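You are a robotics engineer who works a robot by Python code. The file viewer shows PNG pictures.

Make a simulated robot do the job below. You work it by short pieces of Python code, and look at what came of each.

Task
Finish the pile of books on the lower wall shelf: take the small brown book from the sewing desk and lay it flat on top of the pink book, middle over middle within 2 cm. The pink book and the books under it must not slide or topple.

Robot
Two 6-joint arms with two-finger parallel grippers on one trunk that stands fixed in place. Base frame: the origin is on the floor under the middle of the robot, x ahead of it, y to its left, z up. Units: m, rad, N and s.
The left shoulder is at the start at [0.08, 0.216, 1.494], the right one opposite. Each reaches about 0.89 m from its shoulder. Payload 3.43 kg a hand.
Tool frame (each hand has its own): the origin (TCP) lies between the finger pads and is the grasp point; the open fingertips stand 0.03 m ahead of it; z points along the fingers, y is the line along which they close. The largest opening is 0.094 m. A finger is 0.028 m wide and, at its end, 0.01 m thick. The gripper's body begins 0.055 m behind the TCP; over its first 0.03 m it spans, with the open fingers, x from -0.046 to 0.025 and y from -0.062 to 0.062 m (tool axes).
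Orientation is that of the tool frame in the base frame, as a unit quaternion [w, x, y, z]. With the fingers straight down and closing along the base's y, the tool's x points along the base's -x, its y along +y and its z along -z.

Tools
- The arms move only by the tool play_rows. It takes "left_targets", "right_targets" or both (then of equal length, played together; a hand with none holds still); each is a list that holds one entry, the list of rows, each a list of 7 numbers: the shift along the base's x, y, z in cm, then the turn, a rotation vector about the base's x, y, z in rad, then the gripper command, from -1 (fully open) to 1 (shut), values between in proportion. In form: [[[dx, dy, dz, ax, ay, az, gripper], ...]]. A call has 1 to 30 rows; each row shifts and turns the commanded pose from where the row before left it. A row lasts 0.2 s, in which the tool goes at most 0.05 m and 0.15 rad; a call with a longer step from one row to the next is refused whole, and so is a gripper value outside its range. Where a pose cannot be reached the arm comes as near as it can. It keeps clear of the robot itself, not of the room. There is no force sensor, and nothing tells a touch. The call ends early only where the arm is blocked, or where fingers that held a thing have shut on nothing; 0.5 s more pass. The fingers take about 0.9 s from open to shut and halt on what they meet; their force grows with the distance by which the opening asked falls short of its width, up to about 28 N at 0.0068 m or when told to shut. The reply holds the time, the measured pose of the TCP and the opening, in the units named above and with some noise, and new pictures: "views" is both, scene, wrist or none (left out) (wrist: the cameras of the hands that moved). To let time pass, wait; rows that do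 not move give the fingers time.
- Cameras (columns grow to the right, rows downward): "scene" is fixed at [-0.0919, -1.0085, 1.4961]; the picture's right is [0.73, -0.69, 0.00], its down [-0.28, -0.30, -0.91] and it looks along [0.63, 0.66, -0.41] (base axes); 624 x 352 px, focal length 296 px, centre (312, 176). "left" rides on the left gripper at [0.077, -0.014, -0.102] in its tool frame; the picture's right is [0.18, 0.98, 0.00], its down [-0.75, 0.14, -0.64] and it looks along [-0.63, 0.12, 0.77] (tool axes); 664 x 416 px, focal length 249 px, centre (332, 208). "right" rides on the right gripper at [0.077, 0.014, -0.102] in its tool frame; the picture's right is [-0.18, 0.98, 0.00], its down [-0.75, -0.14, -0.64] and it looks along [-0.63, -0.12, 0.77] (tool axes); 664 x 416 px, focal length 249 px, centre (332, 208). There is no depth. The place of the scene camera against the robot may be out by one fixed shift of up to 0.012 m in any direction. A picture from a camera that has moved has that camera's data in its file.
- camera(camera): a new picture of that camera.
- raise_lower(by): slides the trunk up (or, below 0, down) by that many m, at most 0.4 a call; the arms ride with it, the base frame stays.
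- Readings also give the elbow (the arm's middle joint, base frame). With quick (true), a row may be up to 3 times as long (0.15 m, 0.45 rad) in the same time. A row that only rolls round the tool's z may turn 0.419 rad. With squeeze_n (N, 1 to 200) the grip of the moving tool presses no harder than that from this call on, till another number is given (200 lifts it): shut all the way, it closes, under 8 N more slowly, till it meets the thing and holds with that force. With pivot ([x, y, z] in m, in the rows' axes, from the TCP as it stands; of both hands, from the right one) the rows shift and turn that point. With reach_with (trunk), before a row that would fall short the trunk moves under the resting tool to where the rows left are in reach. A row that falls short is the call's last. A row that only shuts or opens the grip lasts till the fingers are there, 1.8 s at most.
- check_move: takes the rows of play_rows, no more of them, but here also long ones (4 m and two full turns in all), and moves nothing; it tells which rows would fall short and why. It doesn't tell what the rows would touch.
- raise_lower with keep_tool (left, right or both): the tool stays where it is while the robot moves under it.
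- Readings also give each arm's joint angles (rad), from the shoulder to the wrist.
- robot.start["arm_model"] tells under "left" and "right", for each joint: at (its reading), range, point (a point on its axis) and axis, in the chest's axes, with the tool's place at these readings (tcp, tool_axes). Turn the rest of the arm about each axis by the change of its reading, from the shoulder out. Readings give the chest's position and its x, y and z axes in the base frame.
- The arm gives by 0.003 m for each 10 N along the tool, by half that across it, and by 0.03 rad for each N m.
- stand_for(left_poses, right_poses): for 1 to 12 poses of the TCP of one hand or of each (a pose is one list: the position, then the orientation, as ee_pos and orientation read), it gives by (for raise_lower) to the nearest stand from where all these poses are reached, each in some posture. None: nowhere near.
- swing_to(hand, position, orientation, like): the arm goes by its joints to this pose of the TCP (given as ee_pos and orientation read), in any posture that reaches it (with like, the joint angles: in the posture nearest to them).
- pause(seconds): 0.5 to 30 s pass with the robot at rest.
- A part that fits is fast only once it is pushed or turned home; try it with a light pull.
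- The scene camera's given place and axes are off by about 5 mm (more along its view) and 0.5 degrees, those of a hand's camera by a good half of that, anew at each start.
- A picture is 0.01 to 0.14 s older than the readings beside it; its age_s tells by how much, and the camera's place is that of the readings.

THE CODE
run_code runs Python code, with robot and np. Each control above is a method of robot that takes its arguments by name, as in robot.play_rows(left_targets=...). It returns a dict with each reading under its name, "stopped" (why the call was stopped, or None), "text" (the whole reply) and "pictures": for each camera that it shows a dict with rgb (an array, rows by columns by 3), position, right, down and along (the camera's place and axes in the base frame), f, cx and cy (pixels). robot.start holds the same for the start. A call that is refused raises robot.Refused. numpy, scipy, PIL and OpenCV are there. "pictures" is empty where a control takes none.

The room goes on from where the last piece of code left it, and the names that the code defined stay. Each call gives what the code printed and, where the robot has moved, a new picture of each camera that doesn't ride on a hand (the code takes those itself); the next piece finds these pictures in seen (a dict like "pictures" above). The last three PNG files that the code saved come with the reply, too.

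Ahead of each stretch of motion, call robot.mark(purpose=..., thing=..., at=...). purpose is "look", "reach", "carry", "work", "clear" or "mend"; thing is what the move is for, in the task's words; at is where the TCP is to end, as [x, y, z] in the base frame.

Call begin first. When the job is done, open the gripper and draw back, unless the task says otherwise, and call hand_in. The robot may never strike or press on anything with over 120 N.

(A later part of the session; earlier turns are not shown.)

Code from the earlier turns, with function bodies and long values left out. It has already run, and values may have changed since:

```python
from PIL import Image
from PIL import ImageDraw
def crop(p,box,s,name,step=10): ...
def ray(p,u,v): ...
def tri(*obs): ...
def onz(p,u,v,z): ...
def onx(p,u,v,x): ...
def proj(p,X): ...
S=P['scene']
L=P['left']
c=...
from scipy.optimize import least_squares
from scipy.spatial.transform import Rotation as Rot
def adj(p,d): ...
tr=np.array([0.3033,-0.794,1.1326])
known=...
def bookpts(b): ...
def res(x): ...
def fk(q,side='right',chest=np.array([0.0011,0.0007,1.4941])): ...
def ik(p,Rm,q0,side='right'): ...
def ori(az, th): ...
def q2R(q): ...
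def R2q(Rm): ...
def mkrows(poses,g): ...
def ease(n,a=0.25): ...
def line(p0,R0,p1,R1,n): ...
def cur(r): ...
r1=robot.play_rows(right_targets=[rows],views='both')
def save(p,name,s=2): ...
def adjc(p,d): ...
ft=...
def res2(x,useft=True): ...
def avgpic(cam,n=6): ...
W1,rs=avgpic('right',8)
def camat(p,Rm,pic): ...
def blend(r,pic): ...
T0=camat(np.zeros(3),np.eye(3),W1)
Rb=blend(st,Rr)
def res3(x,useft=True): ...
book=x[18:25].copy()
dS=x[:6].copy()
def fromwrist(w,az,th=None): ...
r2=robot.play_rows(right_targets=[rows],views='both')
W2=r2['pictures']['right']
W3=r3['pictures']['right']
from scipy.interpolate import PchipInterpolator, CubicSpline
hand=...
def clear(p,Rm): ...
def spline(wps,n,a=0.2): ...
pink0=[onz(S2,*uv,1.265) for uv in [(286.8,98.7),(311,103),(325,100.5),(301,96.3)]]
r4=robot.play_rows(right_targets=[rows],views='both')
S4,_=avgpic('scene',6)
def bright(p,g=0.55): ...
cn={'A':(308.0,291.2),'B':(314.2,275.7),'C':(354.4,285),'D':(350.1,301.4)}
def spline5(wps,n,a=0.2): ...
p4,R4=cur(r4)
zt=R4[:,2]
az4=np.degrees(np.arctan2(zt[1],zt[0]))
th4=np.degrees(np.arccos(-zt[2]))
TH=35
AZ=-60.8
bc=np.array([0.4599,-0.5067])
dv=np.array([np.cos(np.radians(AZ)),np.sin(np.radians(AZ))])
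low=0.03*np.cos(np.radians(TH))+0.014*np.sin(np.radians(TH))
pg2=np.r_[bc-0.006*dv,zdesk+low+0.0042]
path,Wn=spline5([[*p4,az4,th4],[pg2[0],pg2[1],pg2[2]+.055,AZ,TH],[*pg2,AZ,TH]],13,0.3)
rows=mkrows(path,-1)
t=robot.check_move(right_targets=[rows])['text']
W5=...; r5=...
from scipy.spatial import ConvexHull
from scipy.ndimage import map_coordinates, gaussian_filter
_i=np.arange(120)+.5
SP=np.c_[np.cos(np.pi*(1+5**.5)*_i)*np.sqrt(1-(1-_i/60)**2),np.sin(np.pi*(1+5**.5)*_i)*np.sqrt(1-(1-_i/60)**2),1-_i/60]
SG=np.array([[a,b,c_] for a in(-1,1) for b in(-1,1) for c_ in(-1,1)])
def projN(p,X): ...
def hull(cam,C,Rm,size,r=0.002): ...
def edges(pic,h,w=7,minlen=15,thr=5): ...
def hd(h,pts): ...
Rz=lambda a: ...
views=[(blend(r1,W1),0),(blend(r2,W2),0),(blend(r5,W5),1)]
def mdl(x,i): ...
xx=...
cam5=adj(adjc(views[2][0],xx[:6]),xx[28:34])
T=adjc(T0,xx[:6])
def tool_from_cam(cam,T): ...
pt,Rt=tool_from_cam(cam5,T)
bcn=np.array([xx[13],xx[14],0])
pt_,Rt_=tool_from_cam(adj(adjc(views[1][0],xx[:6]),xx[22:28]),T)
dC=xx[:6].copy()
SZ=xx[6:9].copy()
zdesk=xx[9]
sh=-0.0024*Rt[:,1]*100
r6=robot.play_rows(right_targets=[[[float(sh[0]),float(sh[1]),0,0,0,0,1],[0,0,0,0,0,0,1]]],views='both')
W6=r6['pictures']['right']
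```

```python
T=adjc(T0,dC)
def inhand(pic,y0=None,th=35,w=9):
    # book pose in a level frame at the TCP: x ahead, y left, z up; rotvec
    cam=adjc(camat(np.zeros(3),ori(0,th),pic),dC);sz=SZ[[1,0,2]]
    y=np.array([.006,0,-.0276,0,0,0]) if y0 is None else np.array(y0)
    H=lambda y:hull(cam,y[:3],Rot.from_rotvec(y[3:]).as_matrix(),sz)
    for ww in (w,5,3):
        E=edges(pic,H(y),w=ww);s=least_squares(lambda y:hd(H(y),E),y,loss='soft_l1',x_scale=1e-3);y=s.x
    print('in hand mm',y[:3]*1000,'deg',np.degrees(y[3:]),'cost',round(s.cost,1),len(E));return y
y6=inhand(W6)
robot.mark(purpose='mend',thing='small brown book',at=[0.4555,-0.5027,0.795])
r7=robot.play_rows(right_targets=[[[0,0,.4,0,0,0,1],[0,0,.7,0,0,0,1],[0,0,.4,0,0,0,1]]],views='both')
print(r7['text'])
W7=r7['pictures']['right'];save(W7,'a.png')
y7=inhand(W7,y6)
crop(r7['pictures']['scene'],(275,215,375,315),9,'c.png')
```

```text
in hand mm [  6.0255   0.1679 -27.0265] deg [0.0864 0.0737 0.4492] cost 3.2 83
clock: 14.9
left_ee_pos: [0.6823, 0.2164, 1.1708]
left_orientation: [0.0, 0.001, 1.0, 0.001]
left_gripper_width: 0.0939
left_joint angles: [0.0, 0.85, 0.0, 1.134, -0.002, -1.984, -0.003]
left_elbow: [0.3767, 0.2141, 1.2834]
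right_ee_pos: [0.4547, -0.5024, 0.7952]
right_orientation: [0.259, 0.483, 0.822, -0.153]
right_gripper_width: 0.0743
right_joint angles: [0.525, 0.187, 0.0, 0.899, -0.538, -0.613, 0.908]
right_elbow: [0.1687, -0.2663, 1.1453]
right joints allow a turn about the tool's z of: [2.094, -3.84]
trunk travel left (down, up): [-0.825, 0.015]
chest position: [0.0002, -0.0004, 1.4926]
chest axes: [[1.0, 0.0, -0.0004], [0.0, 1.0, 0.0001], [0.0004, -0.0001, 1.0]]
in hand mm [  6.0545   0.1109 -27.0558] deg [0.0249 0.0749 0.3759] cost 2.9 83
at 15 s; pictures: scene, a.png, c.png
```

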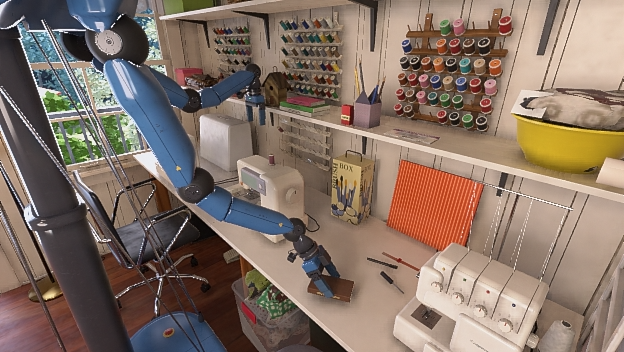

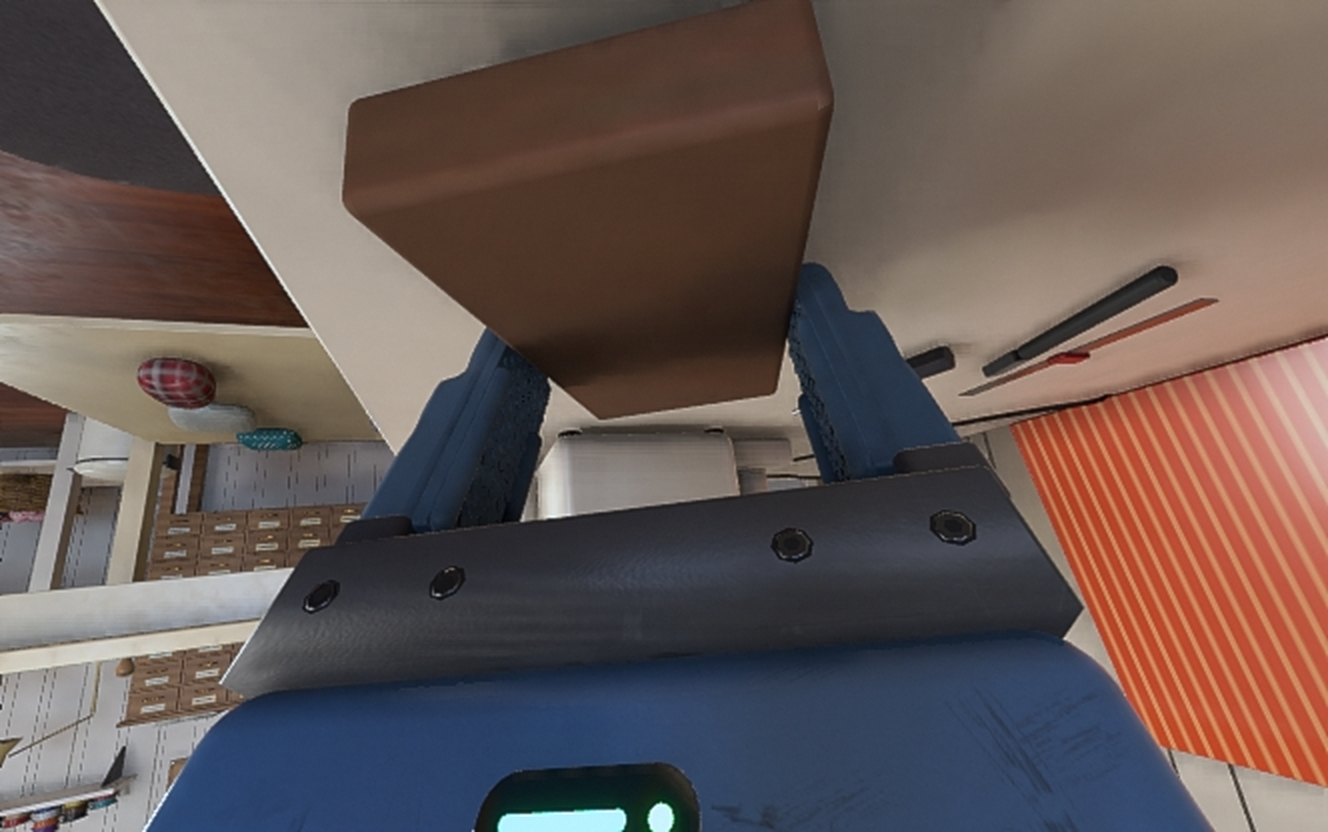

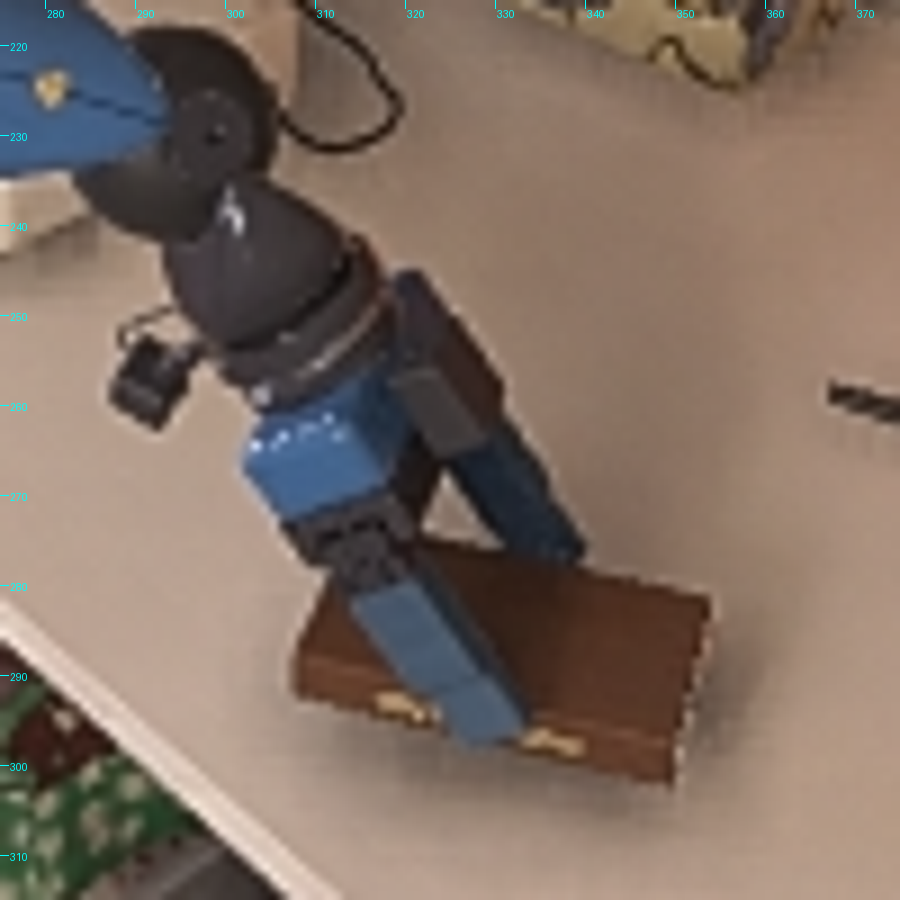

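```python
r8=robot.pause(seconds=2.0)
print(r8['right_gripper_width'],r8['right_ee_pos'],r8['clock'])
W8=robot.camera(camera='right')['pictures']['right']
y8=inhand(W8,y7)
print('first grasp:');y3=inhand(W3,[.019,0,-.024,0,0,0],45)
Rl=ori(0,35)
hand=[Rl.T@(y8[:3]+g*SZ[[1,0,2]]/2) for g in SG]+hand[8:]
p8=np.array([.4552,-.5026,.795])
wps=[[*p8,AZ,35],[.468,-.49,.88,-53,35],[.515,-.42,1.05,-28,35],[.555,-.33,1.2,-2,37],[.605,-.21,1.325,24,39],[.705,-.06,1.375,52,35]]
path,Wn=spline5(wps,30)
q=r8['right_joint angles']
for (p,Rm),w in zip(path,Wn):
    q,e=ik(p,Rm,q);print(w,q,round(e,4),clear(p,Rm))
rows=mkrows(path,1)
print(np.max(np.linalg.norm(np.array(rows)[:,:3],axis=1)),np.max(np.linalg.norm(np.array(rows)[:,3:6],axis=1)))
print(robot.check_move(right_targets=[rows])['text'])
```

```text
0.0743 [0.4547, -0.5023, 0.7949] 16.9
in hand mm [  6.0454   0.124  -27.0563] deg [0.0638 0.0667 0.3797] cost 3.3 83
first grasp:
in hand mm [ 20.1528   0.0414 -23.2312] deg [-0.0507 -0.0236  0.0647] cost 6.0 84
[  0.4552  -0.5026   0.795  -60.8     35.    ] [ 0.529   0.1896  0.      0.8892 -0.5371 -0.6052  0.9047] 0.0 ('sew', 0.129)
[  0.4556  -0.5023   0.7983 -60.5368  35.    ] [ 0.529   0.1812  0.      0.9134 -0.5228 -0.6168  0.8846] 0.0 ('sew', 0.129)
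[  0.4569  -0.5013   0.8082 -59.7379  35.    ] [ 0.5288  0.1584  0.      0.9812 -0.4845 -0.6503  0.8296] 0.0 ('sew', 0.129)
[  0.459   -0.4994   0.8246 -58.3701  35.    ] [ 0.528   0.1267  0.      1.0817 -0.4317 -0.7026  0.7506] 0.0 ('sew', 0.129)
[  0.4623  -0.4961   0.847  -56.3579  35.    ] [ 0.5258  0.092   0.      1.2031 -0.3728 -0.7702  0.6572] 0.0 ('sew', 0.13)
[  0.4671  -0.491    0.875  -53.5486  35.    ] [ 0.5215  0.0598  0.      1.3351 -0.3117 -0.8497  0.5542] 0.0 ('sew', 0.13)
[  0.4739  -0.483    0.9073 -49.742   35.    ] [ 0.513   0.0345  0.      1.4686 -0.2501 -0.9377  0.4448] 0.0 ('sew', 0.13)
[  0.4823  -0.4718   0.9402 -45.2919  35.    ] [ 0.4984  0.0198  0.      1.5894 -0.1943 -1.0274  0.3428] 0.0 ('sew', 0.128)
[  0.4914  -0.4586   0.9713 -40.6479  35.    ] [ 0.4801  0.0157  0.      1.6915 -0.146  -1.1134  0.2537] 0.0 ('sew', 0.12)
[  0.5006  -0.4444   1.0013 -35.894   35.    ] [ 0.4598  0.0208  0.      1.7797 -0.1024 -1.1984  0.1742] 0.0 ('sew', 0.108)
[  0.5096  -0.4296   1.0308 -31.0941  35.    ] [ 0.4392  0.0345  0.      1.8577 -0.0619 -1.2848  0.1022] 0.0 ('sew', 0.102)
[  0.5178  -0.4147   1.0606 -26.2998  35.0174] [ 0.4195  0.0565  0.      1.928  -0.0232 -1.3741  0.0368] 0.0 ('sew', 0.101)
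[  0.5254  -0.3994   1.0901 -21.4716  35.2271] [ 0.3998  0.0841  0.      1.9912  0.0144 -1.461  -0.0221] 0.0 ('sew', 0.098)
[  0.5326  -0.3832   1.1189 -16.602   35.6093] [ 0.3791  0.1173  0.      2.0463  0.0519 -1.5445 -0.0741] 0.0 ('sew', 0.1)
[  0.5398  -0.3663   1.1471 -11.7012  36.0855] [ 0.357   0.157   0.      2.0923  0.0898 -1.6252 -0.1189] 0.0 ('sew', 0.093)
[ 0.5472 -0.3484  1.1744 -6.7779 36.5792] [ 0.3326  0.2037  0.      2.1275  0.1281 -1.7032 -0.1561] 0.0 ('sew', 0.095)
[ 0.5553 -0.3294  1.2008 -1.8428 37.0122] [ 0.3054  0.2575  0.      2.1505  0.1667 -1.7778 -0.1856] 0.0 ('shelf', 0.087)
[ 0.5635 -0.3094  1.2271  2.987  37.4437] [ 0.2753  0.3174  0.      2.1641  0.2047 -1.849  -0.2065] 0.0 ('shelf', 0.077)
[ 0.5716 -0.2885  1.2533  7.7063 37.9233] [ 0.2429  0.3818  0.      2.169   0.2429 -1.9149 -0.2197] 0.0 ('shelf', 0.066)
[ 0.5801 -0.2665  1.2785 12.4313 38.3872] [ 0.2081  0.449   0.      2.1619  0.2817 -1.9715 -0.2285] 0.0 ('shelf', 0.063)
[ 0.5897 -0.2432  1.3013 17.2658 38.7686] [ 0.1711  0.5125  0.      2.141   0.3213 -2.0071 -0.2378] 0.0013 ('red', 0.066)
[ 0.6009 -0.2184  1.3201 22.2977 38.9837] [ 0.133   0.564   0.      2.1054  0.3613 -2.0071 -0.2544] 0.0058 ('red', 0.07)
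[ 0.6142 -0.1926  1.334  27.4826 38.9253] [ 0.0921  0.62    0.      2.0468  0.3957 -2.0071 -0.2783] 0.0074 ('pile', 0.076)
[ 0.6296 -0.1665  1.3465 32.5638 38.5647] [ 0.0501  0.6841  0.      1.9676  0.4228 -2.0071 -0.3078] 0.0076 ('pile', 0.058)
[ 0.6467 -0.1402  1.3574 37.5432 37.951 ] [ 0.0077  0.7552  0.      1.8685  0.4417 -2.0071 -0.3447] 0.0062 ('pile', 0.056)
[ 0.6635 -0.1159  1.3654 42.0326 37.2032] [-0.031   0.8258  0.      1.7599  0.4511 -2.0071 -0.3866] 0.0029 ('pile', 0.062)
[ 0.678  -0.0958  1.3704 45.658  36.4808] [-0.0618  0.8845  0.      1.6596  0.4542 -2.0009 -0.4277] 0.0 ('pile', 0.066)
[ 0.6897 -0.0802  1.3731 48.4491 35.8605] [-0.0841  0.9265  0.      1.5759  0.4563 -1.9799 -0.4649] 0.0 ('pile', 0.068)
[ 0.6981 -0.069   1.3744 50.4272 35.3904] [-0.0997  0.9574  0.      1.5115  0.4565 -1.9623 -0.4938] 0.0 ('pile', 0.069)
[ 0.7033 -0.0622  1.3749 51.6076 35.0987] [-0.1089  0.9764  0.      1.471   0.4563 -1.9505 -0.512 ] 0.0 ('pile', 0.069)
[ 0.705 -0.06   1.375 52.    35.   ] [-0.112   0.9828  0.      1.4571  0.4561 -1.9464 -0.5183] 0.0 ('pile', 0.069)
3.5798731115285927 0.09049932567271962
right hand would fall short: row 21 (row 21: joint 5 at its end (1 is at the shoulder); short by 0.032 m and 0.087 rad; another posture of the arm reaches the last pose; with reach_with the robot looks for a place from which the rows are in reach)
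at 17 s; pictures: scene
```

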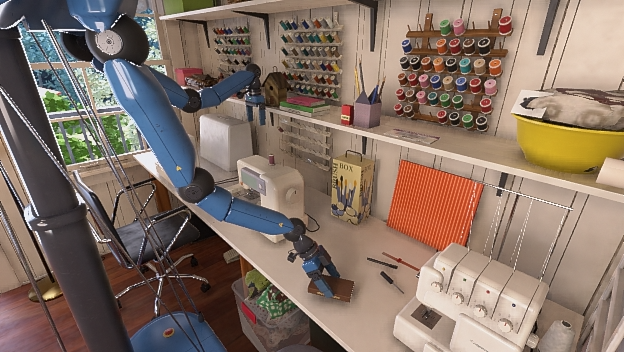

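```python
mid=[.482,-.47,.93,-45,37]
pathA,WA=spline5([[*p8,AZ,35],mid],7,0.35)
wps=[mid,[.515,-.41,1.06,-24,40],[.553,-.33,1.2,-1,43.5],[.602,-.21,1.325,24,46],[.712,-.06,1.372,52,37]]
pathB,WB=spline5(wps,25)
q=r8['right_joint angles'];J=[];C=[]
for (p,Rm) in pathA+pathB:
    q,e=ik(p,Rm,q);J.append(q);C.append(clear(p,Rm)[1])
rowsA=mkrows(pathA,1);rowsB=mkrows(pathB,1)
t=robot.check_move(right_targets=[mkrows([pathA[0]]+pathB,1)])['text']
print(np.min(np.array(J)[:,5]),min(C),t)
if 'every row' in t:
    robot.mark(purpose='carry',thing='small brown book',at=[0.80,-0.01,1.303])
    r9=robot.play_rows(right_targets=[rowsA],views='wrist')
    print(r9['text'])
    W9=r9['pictures']['right'];save(W9,'a.png',1);y9=inhand(W9,y8)
```

```text
-1.9494116382180964 0.06 every row is in reach
clock: 18.7
left_ee_pos: [0.6823, 0.2163, 1.1708]
left_orientation: [0.0, 0.001, 1.0, 0.001]
left_gripper_width: 0.0939
left_joint angles: [0.0, 0.85, 0.0, 1.134, -0.002, -1.984, -0.003]
left_elbow: [0.3767, 0.2141, 1.2834]
right_ee_pos: [0.4828, -0.4714, 0.9317]
right_orientation: [0.293, 0.365, 0.875, -0.12]
right_gripper_width: 0.0743
right_joint angles: [0.492, 0.007, 0.0, 1.566, -0.211, -0.956, 0.363]
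right_elbow: [0.1135, -0.2335, 1.1328]
right joints allow a turn about the tool's z of: [2.618, -3.316]
trunk travel left (down, up): [-0.825, 0.015]
chest position: [0.0003, -0.0005, 1.4926]
chest axes: [[1.0, 0.0, -0.0004], [0.0, 1.0, 0.0002], [0.0004, -0.0002, 1.0]]
in hand mm [  6.0763   0.1593 -26.9915] deg [0.0948 0.0669 0.4239] cost 5.9 83
at 19 s; pictures: scene, a.png
```

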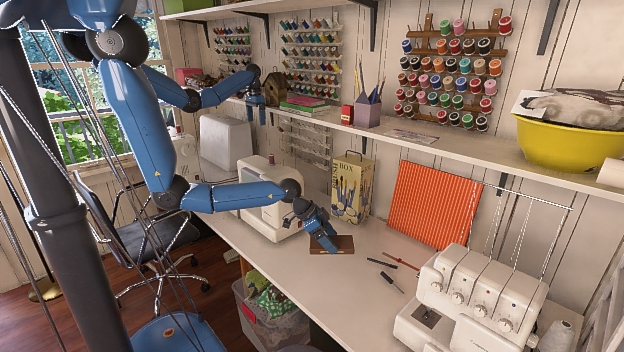

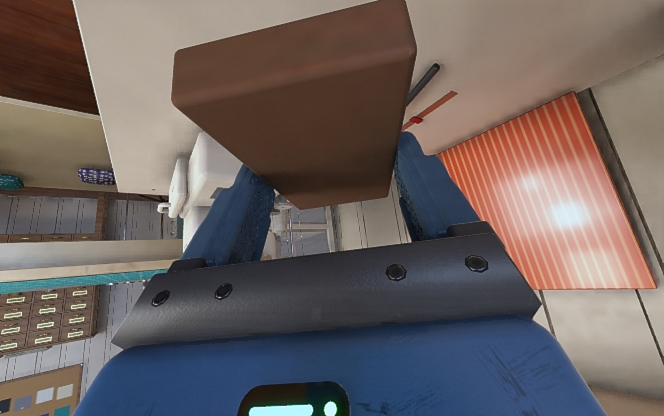

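```python
im=Image.fromarray(W9['rgb']).resize((1328,832));d=ImageDraw.Draw(im)
cands=[([.712,-.06,1.372,52,37],'red'),([.69,-.02,1.36,55,41],'yellow'),([.70,-.03,1.36,55,39],'cyan'),([.602,-.21,1.325,24,46],'lime'),([.63,-.2,1.35,15,44],'magenta')]
for w,col in cands:
    p,Rm=np.array(w[:3]),ori(*w[3:])
    cam=adjc(camat(p,Rm,W9),dC);pts=[tuple(proj(cam,X)*2) for X in pink0];d.line(pts+pts[:1],fill=col,width=2);print(col,ik(p,Rm,J[-1]),clear(p,Rm))
im.save('a.png')
```

```text
red (array([-0.1032,  0.9749,  0.    ,  1.4452,  0.4762, -1.901 , -0.5268]), np.float64(1.6940163613652296e-08)) ('pile', 0.069)
yellow (array([-0.1575,  0.893 ,  0.    ,  1.5469,  0.5141, -1.857 , -0.5047]), np.float64(3.0064920714875606e-09)) ('pile', 0.06)
cyan (array([-0.1439,  0.9274,  0.    ,  1.4869,  0.5003, -1.8693, -0.5311]), np.float64(4.5852709527875304e-10)) ('pile', 0.06)
lime (array([ 0.142 ,  0.529 ,  0.    ,  2.1471,  0.4204, -1.9259, -0.2573]), np.float64(9.973898560416808e-09)) ('red', 0.077)
magenta (array([ 0.0538,  0.6362,  0.    ,  2.0711,  0.2347, -1.9553, -0.1412]), np.float64(2.4665809839235755e-09)) ('cup', 0.063)
at 19 s; pictures: a.png
```

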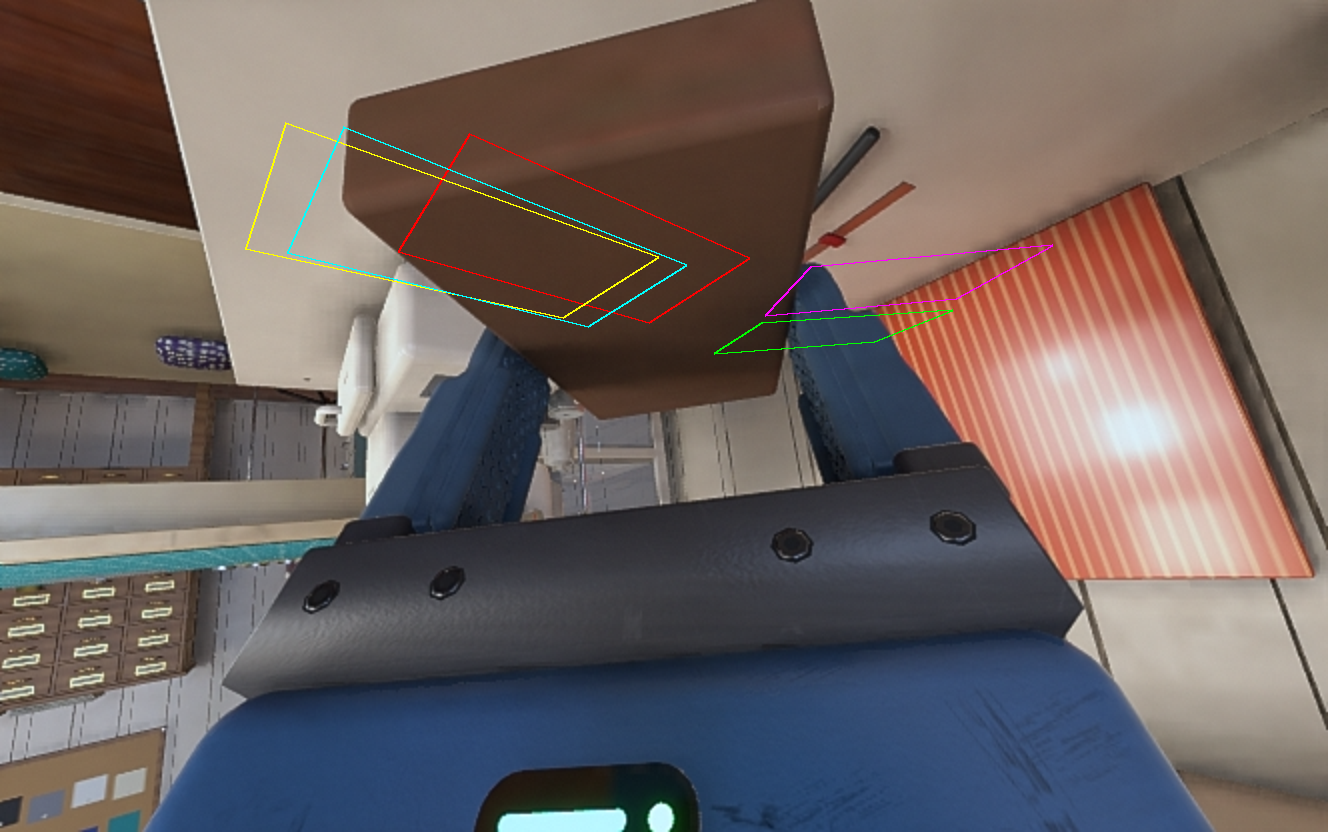

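```python
endB=[.692,-.025,1.36,54,41]
wps=[mid,[.515,-.41,1.06,-24,40],[.553,-.33,1.2,-1,43.5],[.600,-.205,1.32,24,46],endB]
pathB,WB=spline5(wps,26)
q=r9['right_joint angles'];J=[];C=[]
for (p,Rm) in pathB:
    q,e=ik(p,Rm,q);J.append(q);C.append(clear(p,Rm))
rowsB=mkrows(pathB,1)
t=robot.check_move(right_targets=[rowsB])['text']
print(np.min(np.array(J)[:,5]),min(C,key=lambda a:a[1]),t)
if 'every row' in t and min(a[1] for a in C)>0.045:
    r10=robot.play_rows(right_targets=[rowsB],views='both')
    print(r10['text'])
    W10=r10['pictures']['right'];save(W10,'a.png');y10=inhand(W10,y8,w=3)
    crop(r10['pictures']['scene'],(225,40,385,140),8,'b.png')
```

```text
-1.9247517370836038 ('pile', 0.054) every row is in reach
clock: 24.7
left_ee_pos: [0.6836, 0.216, 1.1705]
left_orientation: [0.0, 0.001, 1.0, 0.001]
left_gripper_width: 0.0939
left_joint angles: [0.0, 0.85, 0.0, 1.134, -0.002, -1.984, -0.003]
left_elbow: [0.3767, 0.2141, 1.2834]
right_ee_pos: [0.6923, -0.0248, 1.3598]
right_orientation: [0.311, -0.426, 0.835, 0.158]
right_gripper_width: 0.0743
right_joint angles: [-0.152, 0.897, 0.0, 1.545, 0.508, -1.857, -0.499]
right_elbow: [0.3841, -0.1679, 1.2979]
right joints allow a turn about the tool's z of: [3.491, -2.443]
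trunk travel left (down, up): [-0.825, 0.015]
chest position: [0.0005, 0.0, 1.4926]
chest axes: [[1.0, 0.0, -0.0006], [0.0, 1.0, -0.0001], [0.0006, 0.0001, 1.0]]
in hand mm [  6.1095   0.0143 -26.9638] deg [-0.1939 -0.1174  0.1763] cost 10.2 77
at 25 s; pictures: scene, a.png, b.png
```

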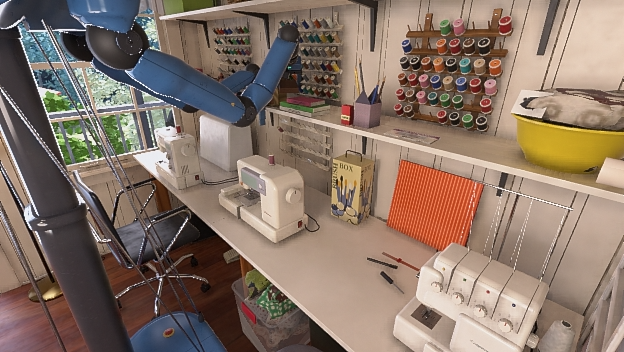

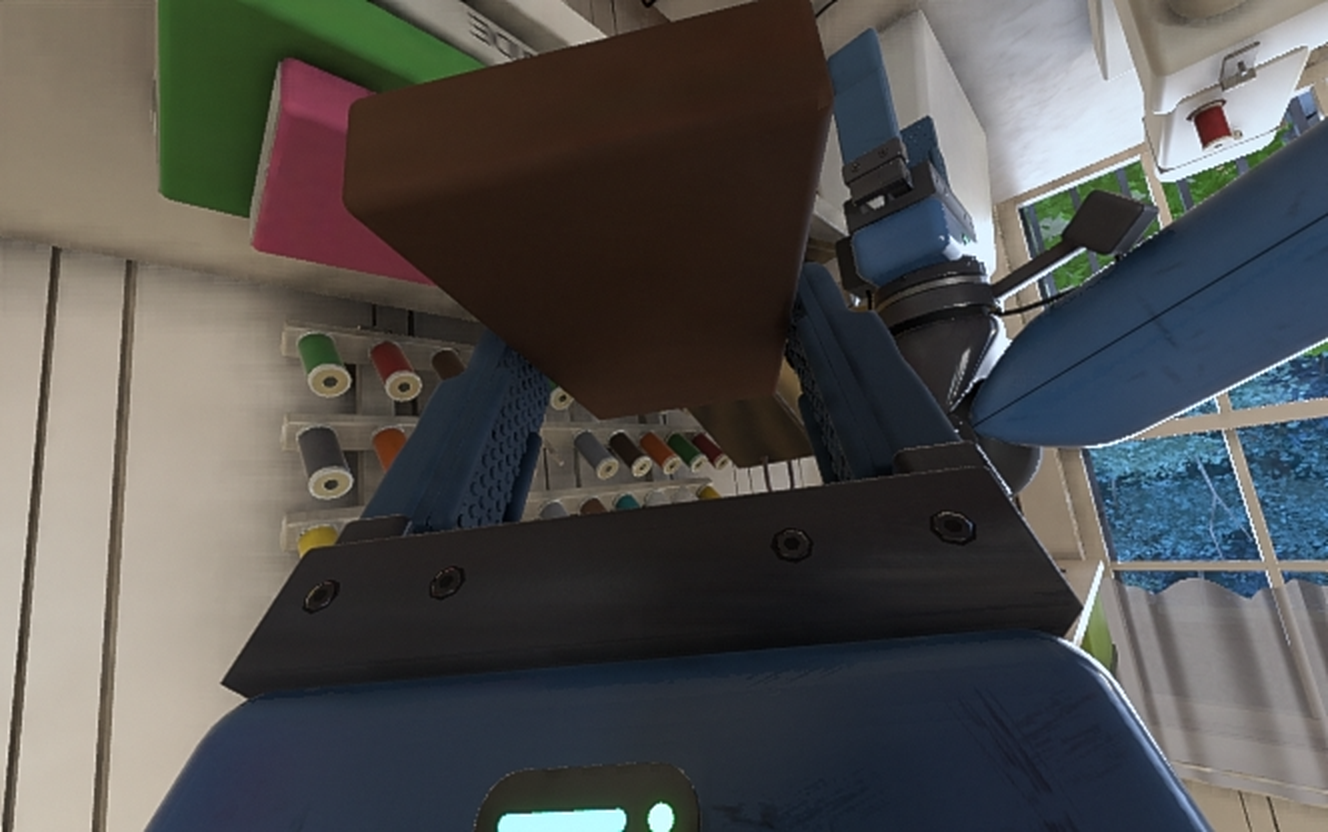

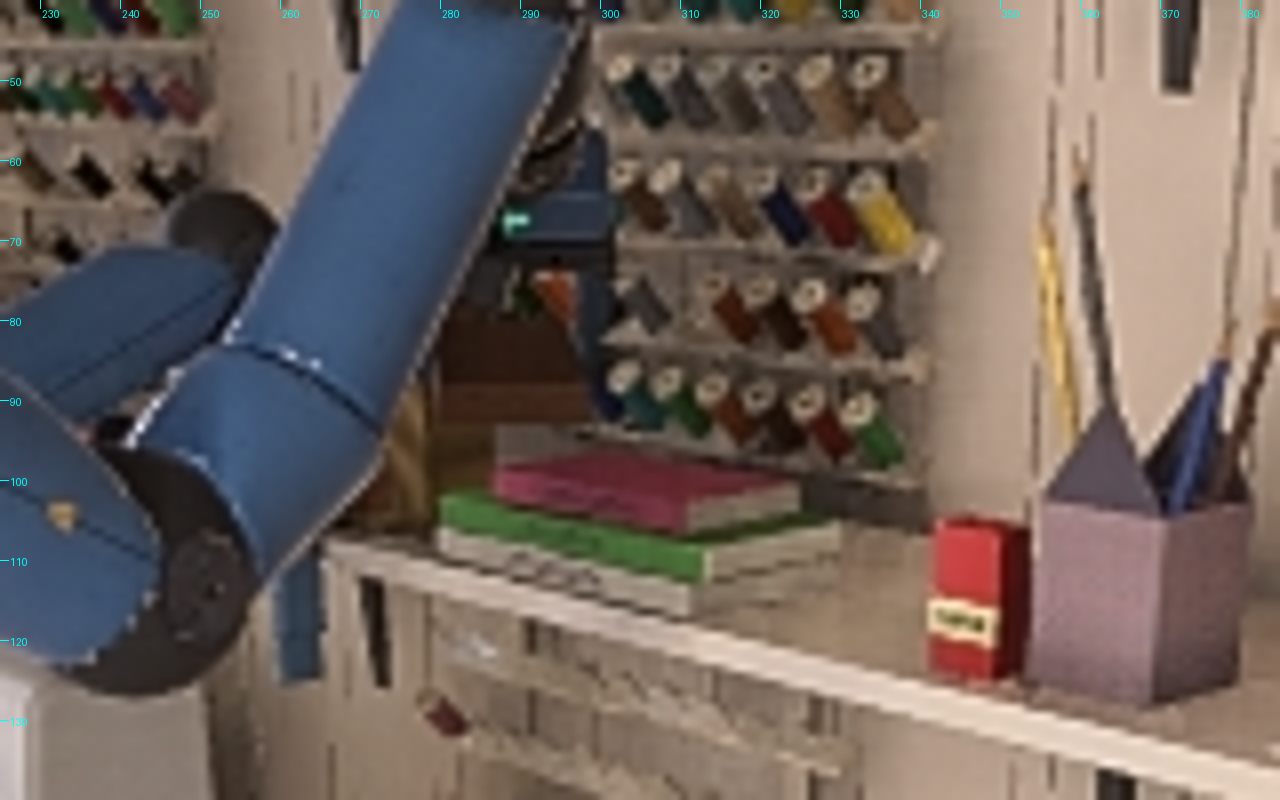

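```python
crop(bright(W10,.7),(65,0,245,155),7,'a.png')
crop(S4,(275,88,340,122),20,'b.png',5)
L10=robot.camera(camera='left')['pictures']['left'];save(L10,'c.png',1)
```

```text
at 25 s; pictures: a.png, b.png, c.png
```

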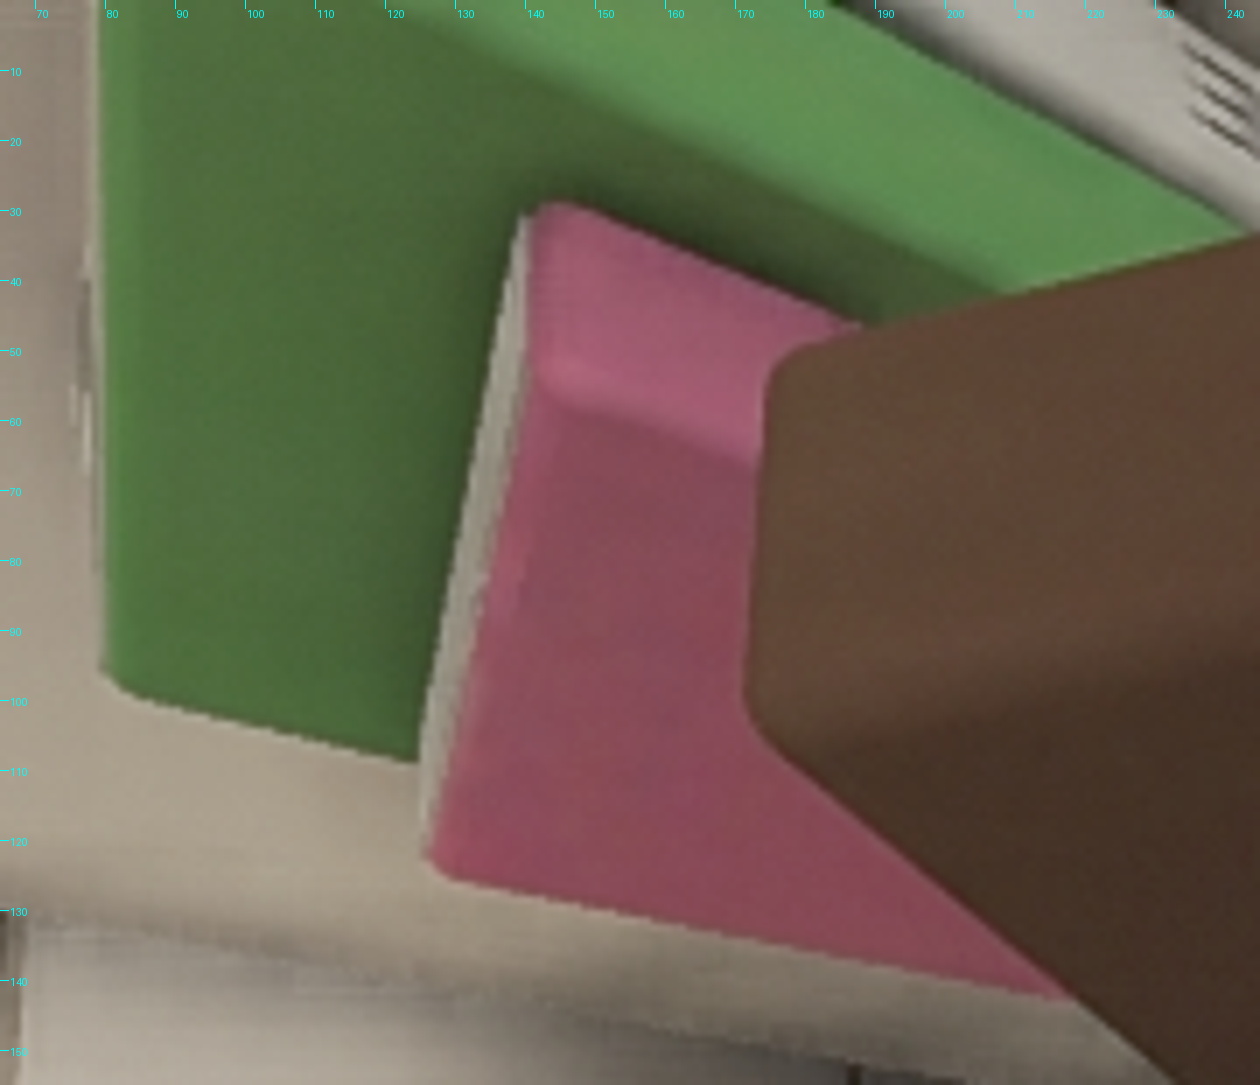

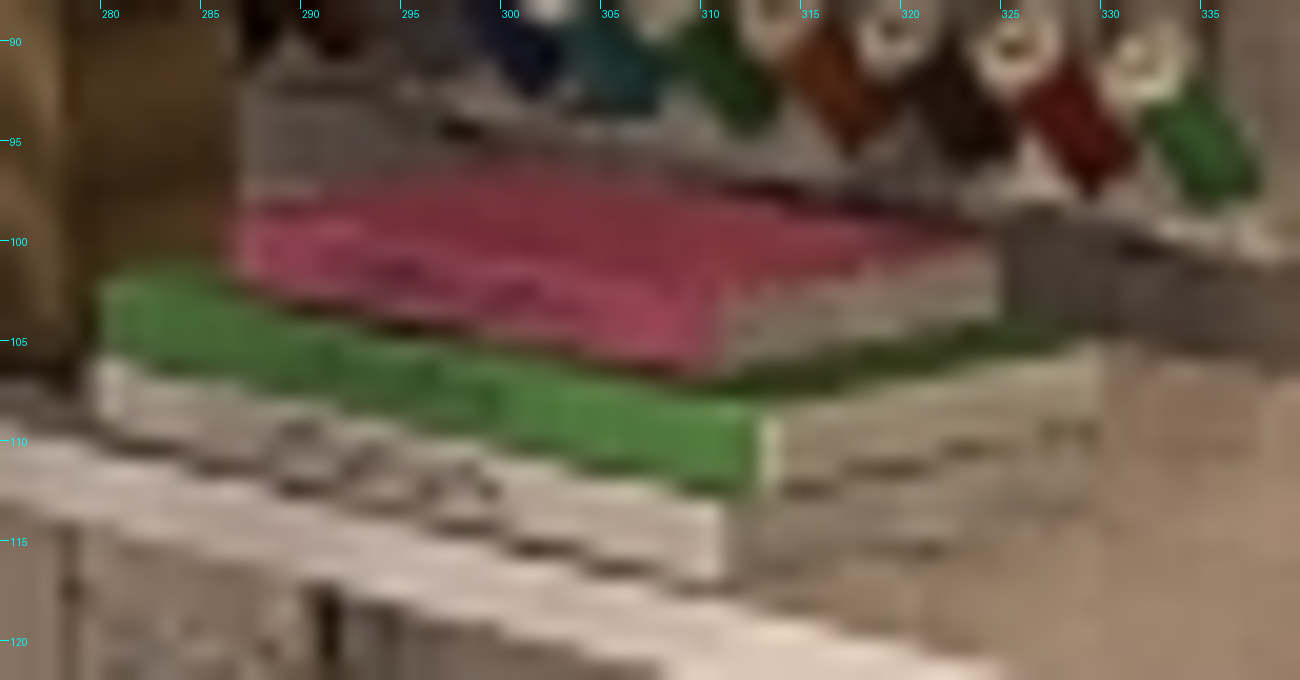

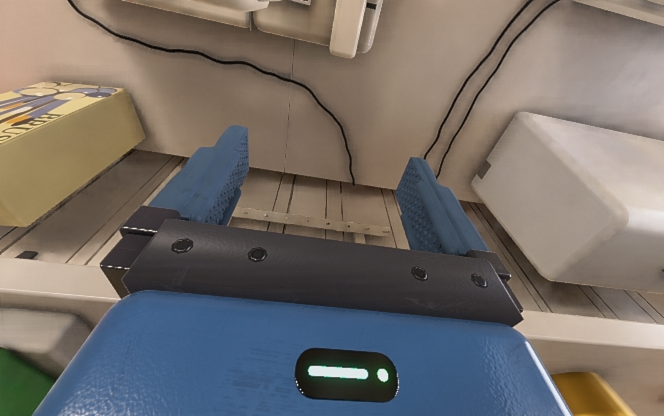

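```python
W10b=adjc(blend(r10,W10),dC)
ps={'A':(286.7,98.5),'Ab':(286.7,102.3),'D':(310.7,102.8),'Db':(310.7,106.9),'C':(325,99.9),'Cb':(325,103.8),'B':(301,95.9)}
pw={'D':(140.5,53.5),'Db':(140,26),'C':(125.3,125.3)}
pl=[('B','C',(218,143)),('Ab','Db',(188,46.5)),('A','D',(173,65))]
ties=[((332.2,91),(164.5,190)),((325.7,89.9),(201.5,192.5)),((332.5,77.3),(165.5,241.5)),((330,104.8),(79.5,98))]
def ld(cam,a,b,uv):
    o,d=ray(cam,*uv);n=np.cross(a-o,b-o);return cam['f']*(n@d)/np.linalg.norm(n)
bk1=bookpts([xx[10],xx[11],zdesk+SZ[2],SZ[0]-.001,SZ[1]-.001,SZ[2],xx[12]]);bk2=bookpts([xx[13],xx[14],zdesk+SZ[2],SZ[0]-.001,SZ[1]-.001,SZ[2],xx[15]])
known3=[(X+[0,0.002*np.sign(X[1]-tr[1]),0],uv) for X,uv in known[:6]]+known[6:]
def res4(x):
    s=adj(S,x[:6]);w=adj(W10b,x[6:12]);l=adj(L,x[12:18]);B=bookpts(x[18:25]);W=x[25:28];wt=x[28]
    o=list(x[:3]/0.008)+list(x[3:6]/0.007)+list(x[6:9]/0.001)+list(x[9:12]/0.003)+list(x[12:15]/0.0025)+list(x[15:18]/0.004)
    for X,uv in known3:o+=list((proj(s,X)-uv)/0.8)
    for k in 'ABCD':o+=list((proj(s,bk1[k])-c[k][0])/0.7)+list((proj(s,bk2[k])-cn[k])/0.7)
    for k,a in ps.items():o+=list((proj(s,B[k])-a)/0.4)
    for k,a in pw.items():o+=list((proj(w,B[k])-a)/1.)
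    for a,b,uv in pl:o.append(ld(w,B[a],B[b],uv))
    for i,(a,b) in enumerate(ties):
        X=x[29+3*i:32+3*i];o+=list((proj(s,X)-a)/.4)+list((proj(w,X)-b)/1.)
    o+=list((proj(s,W)-(279.8,109.2))/0.5)+list((proj(l,W)-(79,314))/2)
    o+=list((proj(s,W+[0,0,wt])-(279.8,105.5))/0.5)+list((proj(l,W+[0,0,wt])-(50,353))/2)
    o.append((onx(s,267,107.7,0.722)[2]-onx(s,620,191,0.722)[2])/0.004)
    return np.array(o)
xi=np.r_[dS,np.zeros(12),.805,-.005,1.265,.087,.157,.018,0,.747,.1,1.21,.018,np.tile([.88,-.09,1.3],4)]
s4=least_squares(res4,xi);x=s4.x;cov=np.linalg.inv(s4.jac.T@s4.jac)
print(s4.cost,x[:6],x[6:12],x[12:18]);print(x[18:25],np.sqrt(np.diag(cov))[18:25]);print(x[25:29],x[29:].reshape(-1,3))
pink=x[18:25].copy();X4=x.copy();S3=adj(S,x[:6])
for az in (45,50,53,55,58):
    d=np.array([np.cos(np.radians(az)),np.sin(np.radians(az)),0])
    pp=np.array([pink[0],pink[1],pink[2]+.0378])-0.006*d
    pz=[(np.array(endB[:3]),ori(*endB[3:])),(pp+[0,0,.03],ori(az,35)),(pp,ori(az,35))]
    print(az,pp,ik(pp,ori(az,35),J[-1]),robot.check_move(right_targets=[mkrows(pz,1)])['text'])
```

```text
12.452126705595639 [ 0.0018  0.006  -0.0081  0.0054 -0.0021  0.0036] [ 0.0001 -0.0001  0.0003  0.0005 -0.0007 -0.0004] [ 0.001  -0.0001  0.0028 -0.0006 -0.0012  0.0002]
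[ 0.7933 -0.0172  1.2714  0.0886  0.1494  0.017   0.0495] [0.0021 0.0016 0.0015 0.0015 0.0023 0.0007 0.0076]
[0.7421 0.1047 1.2165 0.0167] [[ 0.9358 -0.0425  1.2954]
 [ 0.9328 -0.0033  1.2962]
 [ 0.936  -0.0421  1.3553]
 [ 0.8471 -0.1152  1.2542]]
45 [ 0.7891 -0.0214  1.3092] (array([-0.1744,  1.0861,  0.    ,  0.9808,  0.3355, -1.548 , -0.5288]), np.float64(2.5349465272156613e-10)) every row is in reach
50 [ 0.7895 -0.0218  1.3092] (array([-0.1611,  1.1114,  0.    ,  0.9268,  0.3841, -1.5524, -0.6224]), np.float64(1.0456290952389992e-09)) every row is in reach
53 [ 0.7897 -0.022   1.3092] (array([-0.1537,  1.1291,  0.    ,  0.8889,  0.4115, -1.5546, -0.6796]), np.float64(4.2050743993116046e-09)) every row is in reach
55 [ 0.7899 -0.0221  1.3092] (array([-0.149 ,  1.1422,  0.    ,  0.861 ,  0.4289, -1.5557, -0.7184]), np.float64(1.155298163520862e-08)) every row is in reach
58 [ 0.7901 -0.0223  1.3092] (array([-0.1424,  1.1639,  0.    ,  0.8146,  0.4539, -1.5564, -0.7776]), np.float64(4.1147558808141566e-14)) every row is in reach
at 25 s; pictures: scene
```

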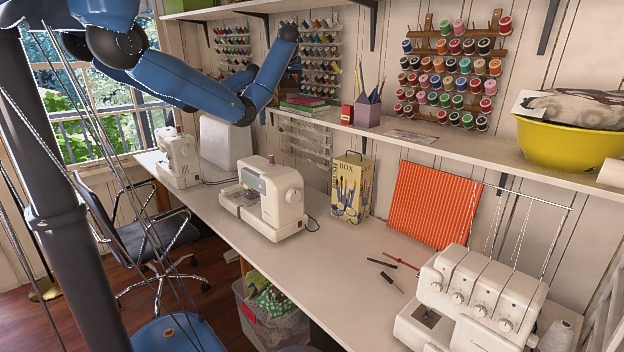

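```python
AZP=63
d=np.array([np.cos(np.radians(AZP)),np.sin(np.radians(AZP)),0])
hb=-(y8[2]-SZ[2]/2)
pp=np.array([pink[0],pink[1],pink[2]+hb])-0.006*d
hov=pp+[0,0,.02]
pathC,WC=spline5([endB,[hov[0]-.025,hov[1],hov[2]+.016,61,36],[*hov,AZP,35]],8,0.35)
for (p,Rm),w in zip(pathC,WC): print(w,clear(p,Rm),min((p+Rm@h)[2] for h in hand)-pink[2])
rowsC=mkrows(pathC,1)
t=robot.check_move(right_targets=[rowsC+[[0.3,0,-2.3,0,0,0,1]]])['text'];print(t,ik(pp,ori(AZP,35),J[-1]))
if 'every row' in t:
    robot.mark(purpose='carry',thing='small brown book',at=pp.tolist())
    r11=robot.play_rows(right_targets=[rowsC],views='both')
    print(r11['text'])
    W11=r11['pictures']['right'];save(bright(W11,.7),'a.png');y11=inhand(W11,y8,w=3)
    crop(r11['pictures']['scene'],(265,60,365,125),13,'b.png')
```

```text
[ 0.692 -0.025  1.36  54.    41.   ] ('pile', 0.06) 0.04427045953507469
[ 0.6953 -0.0248  1.36   54.347  40.7156] ('pile', 0.06) 0.04453048134612403
[ 0.7053 -0.0243  1.3594 55.3783 39.887 ] ('pile', 0.059) 0.04484691830666998
[ 0.7223 -0.0235  1.3571 57.0584 38.5992] ('pile', 0.05) 0.04389201694412237
[ 0.7416 -0.0228  1.3526 58.8725 37.3166] ('pile', 0.044) 0.04085338673268257
[ 0.7611 -0.0225  1.3467 60.6108 36.223 ] ('pile', 0.04) 0.03614814175738057
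[ 0.778  -0.0225  1.3386 62.0263 35.4522] ('pile', 0.032) 0.028889301678967527
[ 0.7875 -0.0225  1.3316 62.7622 35.1032] ('pile', 0.026) 0.022289067129896978
[ 0.7906 -0.0225  1.3292 63.     35.    ] ('pile', 0.023) 0.020000000000000018
every row is in reach (array([-0.1324,  1.2073,  0.    ,  0.7221,  0.4919, -1.5538, -0.8802]), np.float64(1.5388095330497067e-11))
clock: 26.6
left_ee_pos: [0.6835, 0.2158, 1.1705]
left_orientation: [0.0, 0.001, 1.0, 0.001]
left_gripper_width: 0.0939
left_joint angles: [0.0, 0.85, 0.0, 1.134, -0.002, -1.984, -0.003]
left_elbow: [0.3767, 0.2141, 1.2834]
right_ee_pos: [0.7898, -0.0233, 1.3296]
right_orientation: [0.256, -0.496, 0.814, 0.158]
right_gripper_width: 0.0743
right_joint angles: [-0.133, 1.239, 0.0, 0.726, 0.492, -1.583, -0.86]
right_elbow: [0.4321, -0.1711, 1.4119]
right joints allow a turn about the tool's z of: [3.84, -2.094]
trunk travel left (down, up): [-0.825, 0.015]
chest position: [0.0004, -0.0002, 1.4926]
chest axes: [[1.0, 0.0, -0.0005], [0.0, 1.0, 0.0], [0.0005, 0.0, 1.0]]
in hand mm [  6.1838  -0.0787 -27.1337] deg [-0.1156 -0.0206  0.1813] cost 13.2 83
at 27 s; pictures: scene, a.png, b.png
```

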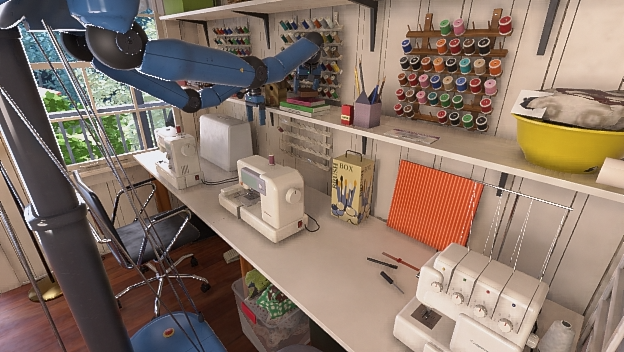

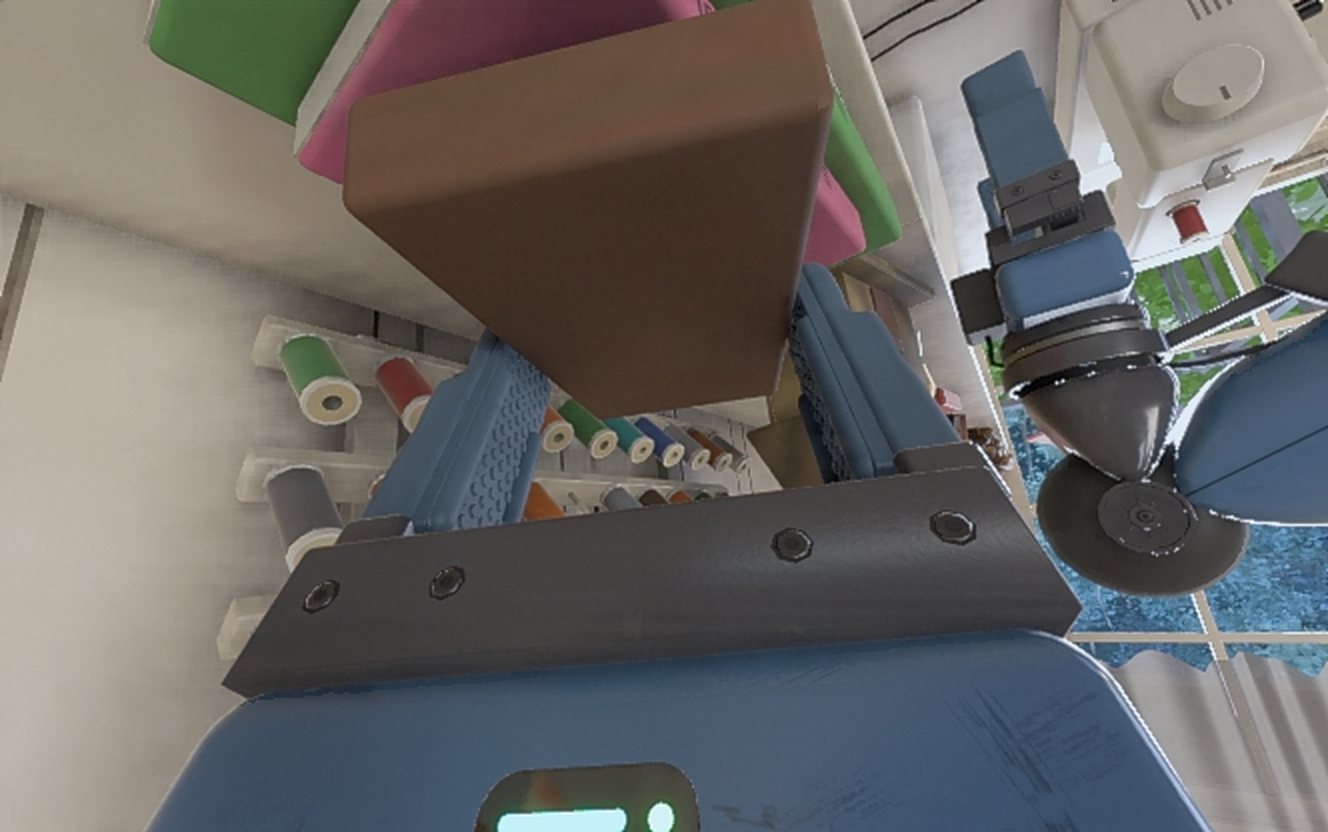

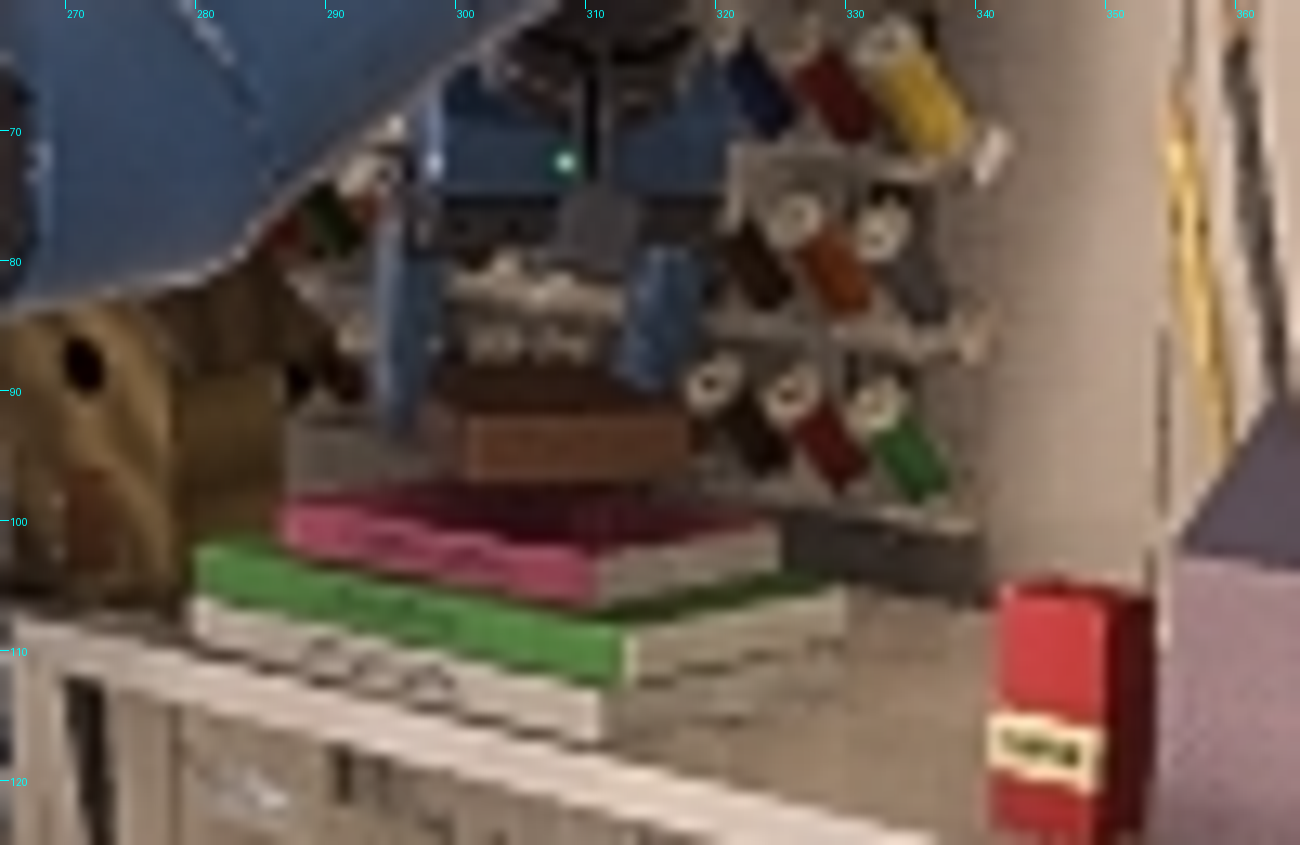

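```python
W11b=adjc(blend(r11,W11),dC)
print({k:proj(W11b,v) for k,v in bookpts(pink).items()})
pw2={'C':(149,81.5),'A':(433.5,124.5),'Ab':(430,105)}
pl2=[('C','D',(197,0)),('Cb','Db',(180,0)),('A','B',(416,131.5)),('B','C',(171,92))]
t2={0:(166,201),3:(73.5,25.5)}
bs=[((-1,1,1),(300.7,91.8)),((-1,-1,1),(318.2,91.4)),((-1,1,-1),(300.7,97.1)),((-1,-1,-1),(318.2,96.6))]
def res5(x):
    o=list(res4(x[:41]));w=adj(W11b,x[41:47]);B=bookpts(x[18:25]);s=adj(S,x[:6])
    o+=list(x[41:44]/0.001)+list(x[44:47]/0.003)
    for k,a in pw2.items():o+=list((proj(w,B[k])-a)/1.5)
    for a,b,uv in pl2:o.append(ld(w,B[a],B[b],uv)/2)
    for i,a in t2.items():o+=list(proj(w,x[29+3*i:32+3*i])-a)
    p,Rm=tool_from_cam(w,T)
    for g,uv in bs:o+=list((proj(s,p+Rm@Rl.T@(y8[:3]+np.array(g)*SZ[[1,0,2]]/2))-uv)/.4)
    return np.array(o)
s5=least_squares(res5,np.r_[X4,np.zeros(6)]);x=s5.x;cov=np.linalg.inv(s5.jac.T@s5.jac)
print(s5.cost,x[:6],x[6:12],x[41:]);print(x[18:25],np.sqrt(np.diag(cov))[18:25])
pink=x[18:25].copy();X5=x.copy();S3=adj(S,x[:6]);w11=adj(W11b,x[41:47])
p,Rm=tool_from_cam(w11,T);cb=p+Rm@Rl.T@(y8[:3]-[0,0,SZ[2]/2]);print('book bottom centre',cb,'to go',pink[:3]-cb)
print('corner gaps',[round((p+Rm@h)[2]-pink[2],4) for h in hand[:8:2]])
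im=Image.fromarray(bright(W11,.7)['rgb']).resize((664*3,416*3),Image.BICUBIC);dr=ImageDraw.Draw(im);B=bookpts(pink)
pts=[tuple(proj(w11,B[k])*3) for k in 'ABCDA'];dr.line(pts,fill='yellow');im.crop((300,0,1500,600)).save('a.png')
```

```text
{'A': array([433.1179, 125.3075]), 'B': array([337.6033, 167.1036]), 'C': array([147.0449,  83.9202]), 'D': array([259.4608, -94.0493]), 'Ab': array([428.2014, 105.5421]), 'Bb': array([335.5414, 150.85  ]), 'Cb': array([149.9512,  55.4859]), 'Db': array([ 257.4573, -131.9867])}
15.150128061061244 [ 0.002   0.0061 -0.0083  0.0055 -0.0019  0.0036] [ 0.0001 -0.0002  0.0001  0.0003 -0.0009 -0.0001] [ 0.      0.0001  0.0002 -0.0002  0.0002 -0.0008]
[ 0.7925 -0.0175  1.2714  0.0878  0.1489  0.0168  0.0508] [0.0012 0.0012 0.001  0.001  0.0015 0.0006 0.0049]
book bottom centre [ 0.7926 -0.0177  1.2917] to go [-0.0001  0.0002 -0.0203]
corner gaps [np.float64(0.0202), np.float64(0.0205), np.float64(0.0201), np.float64(0.0203)]
at 27 s; pictures: a.png
```

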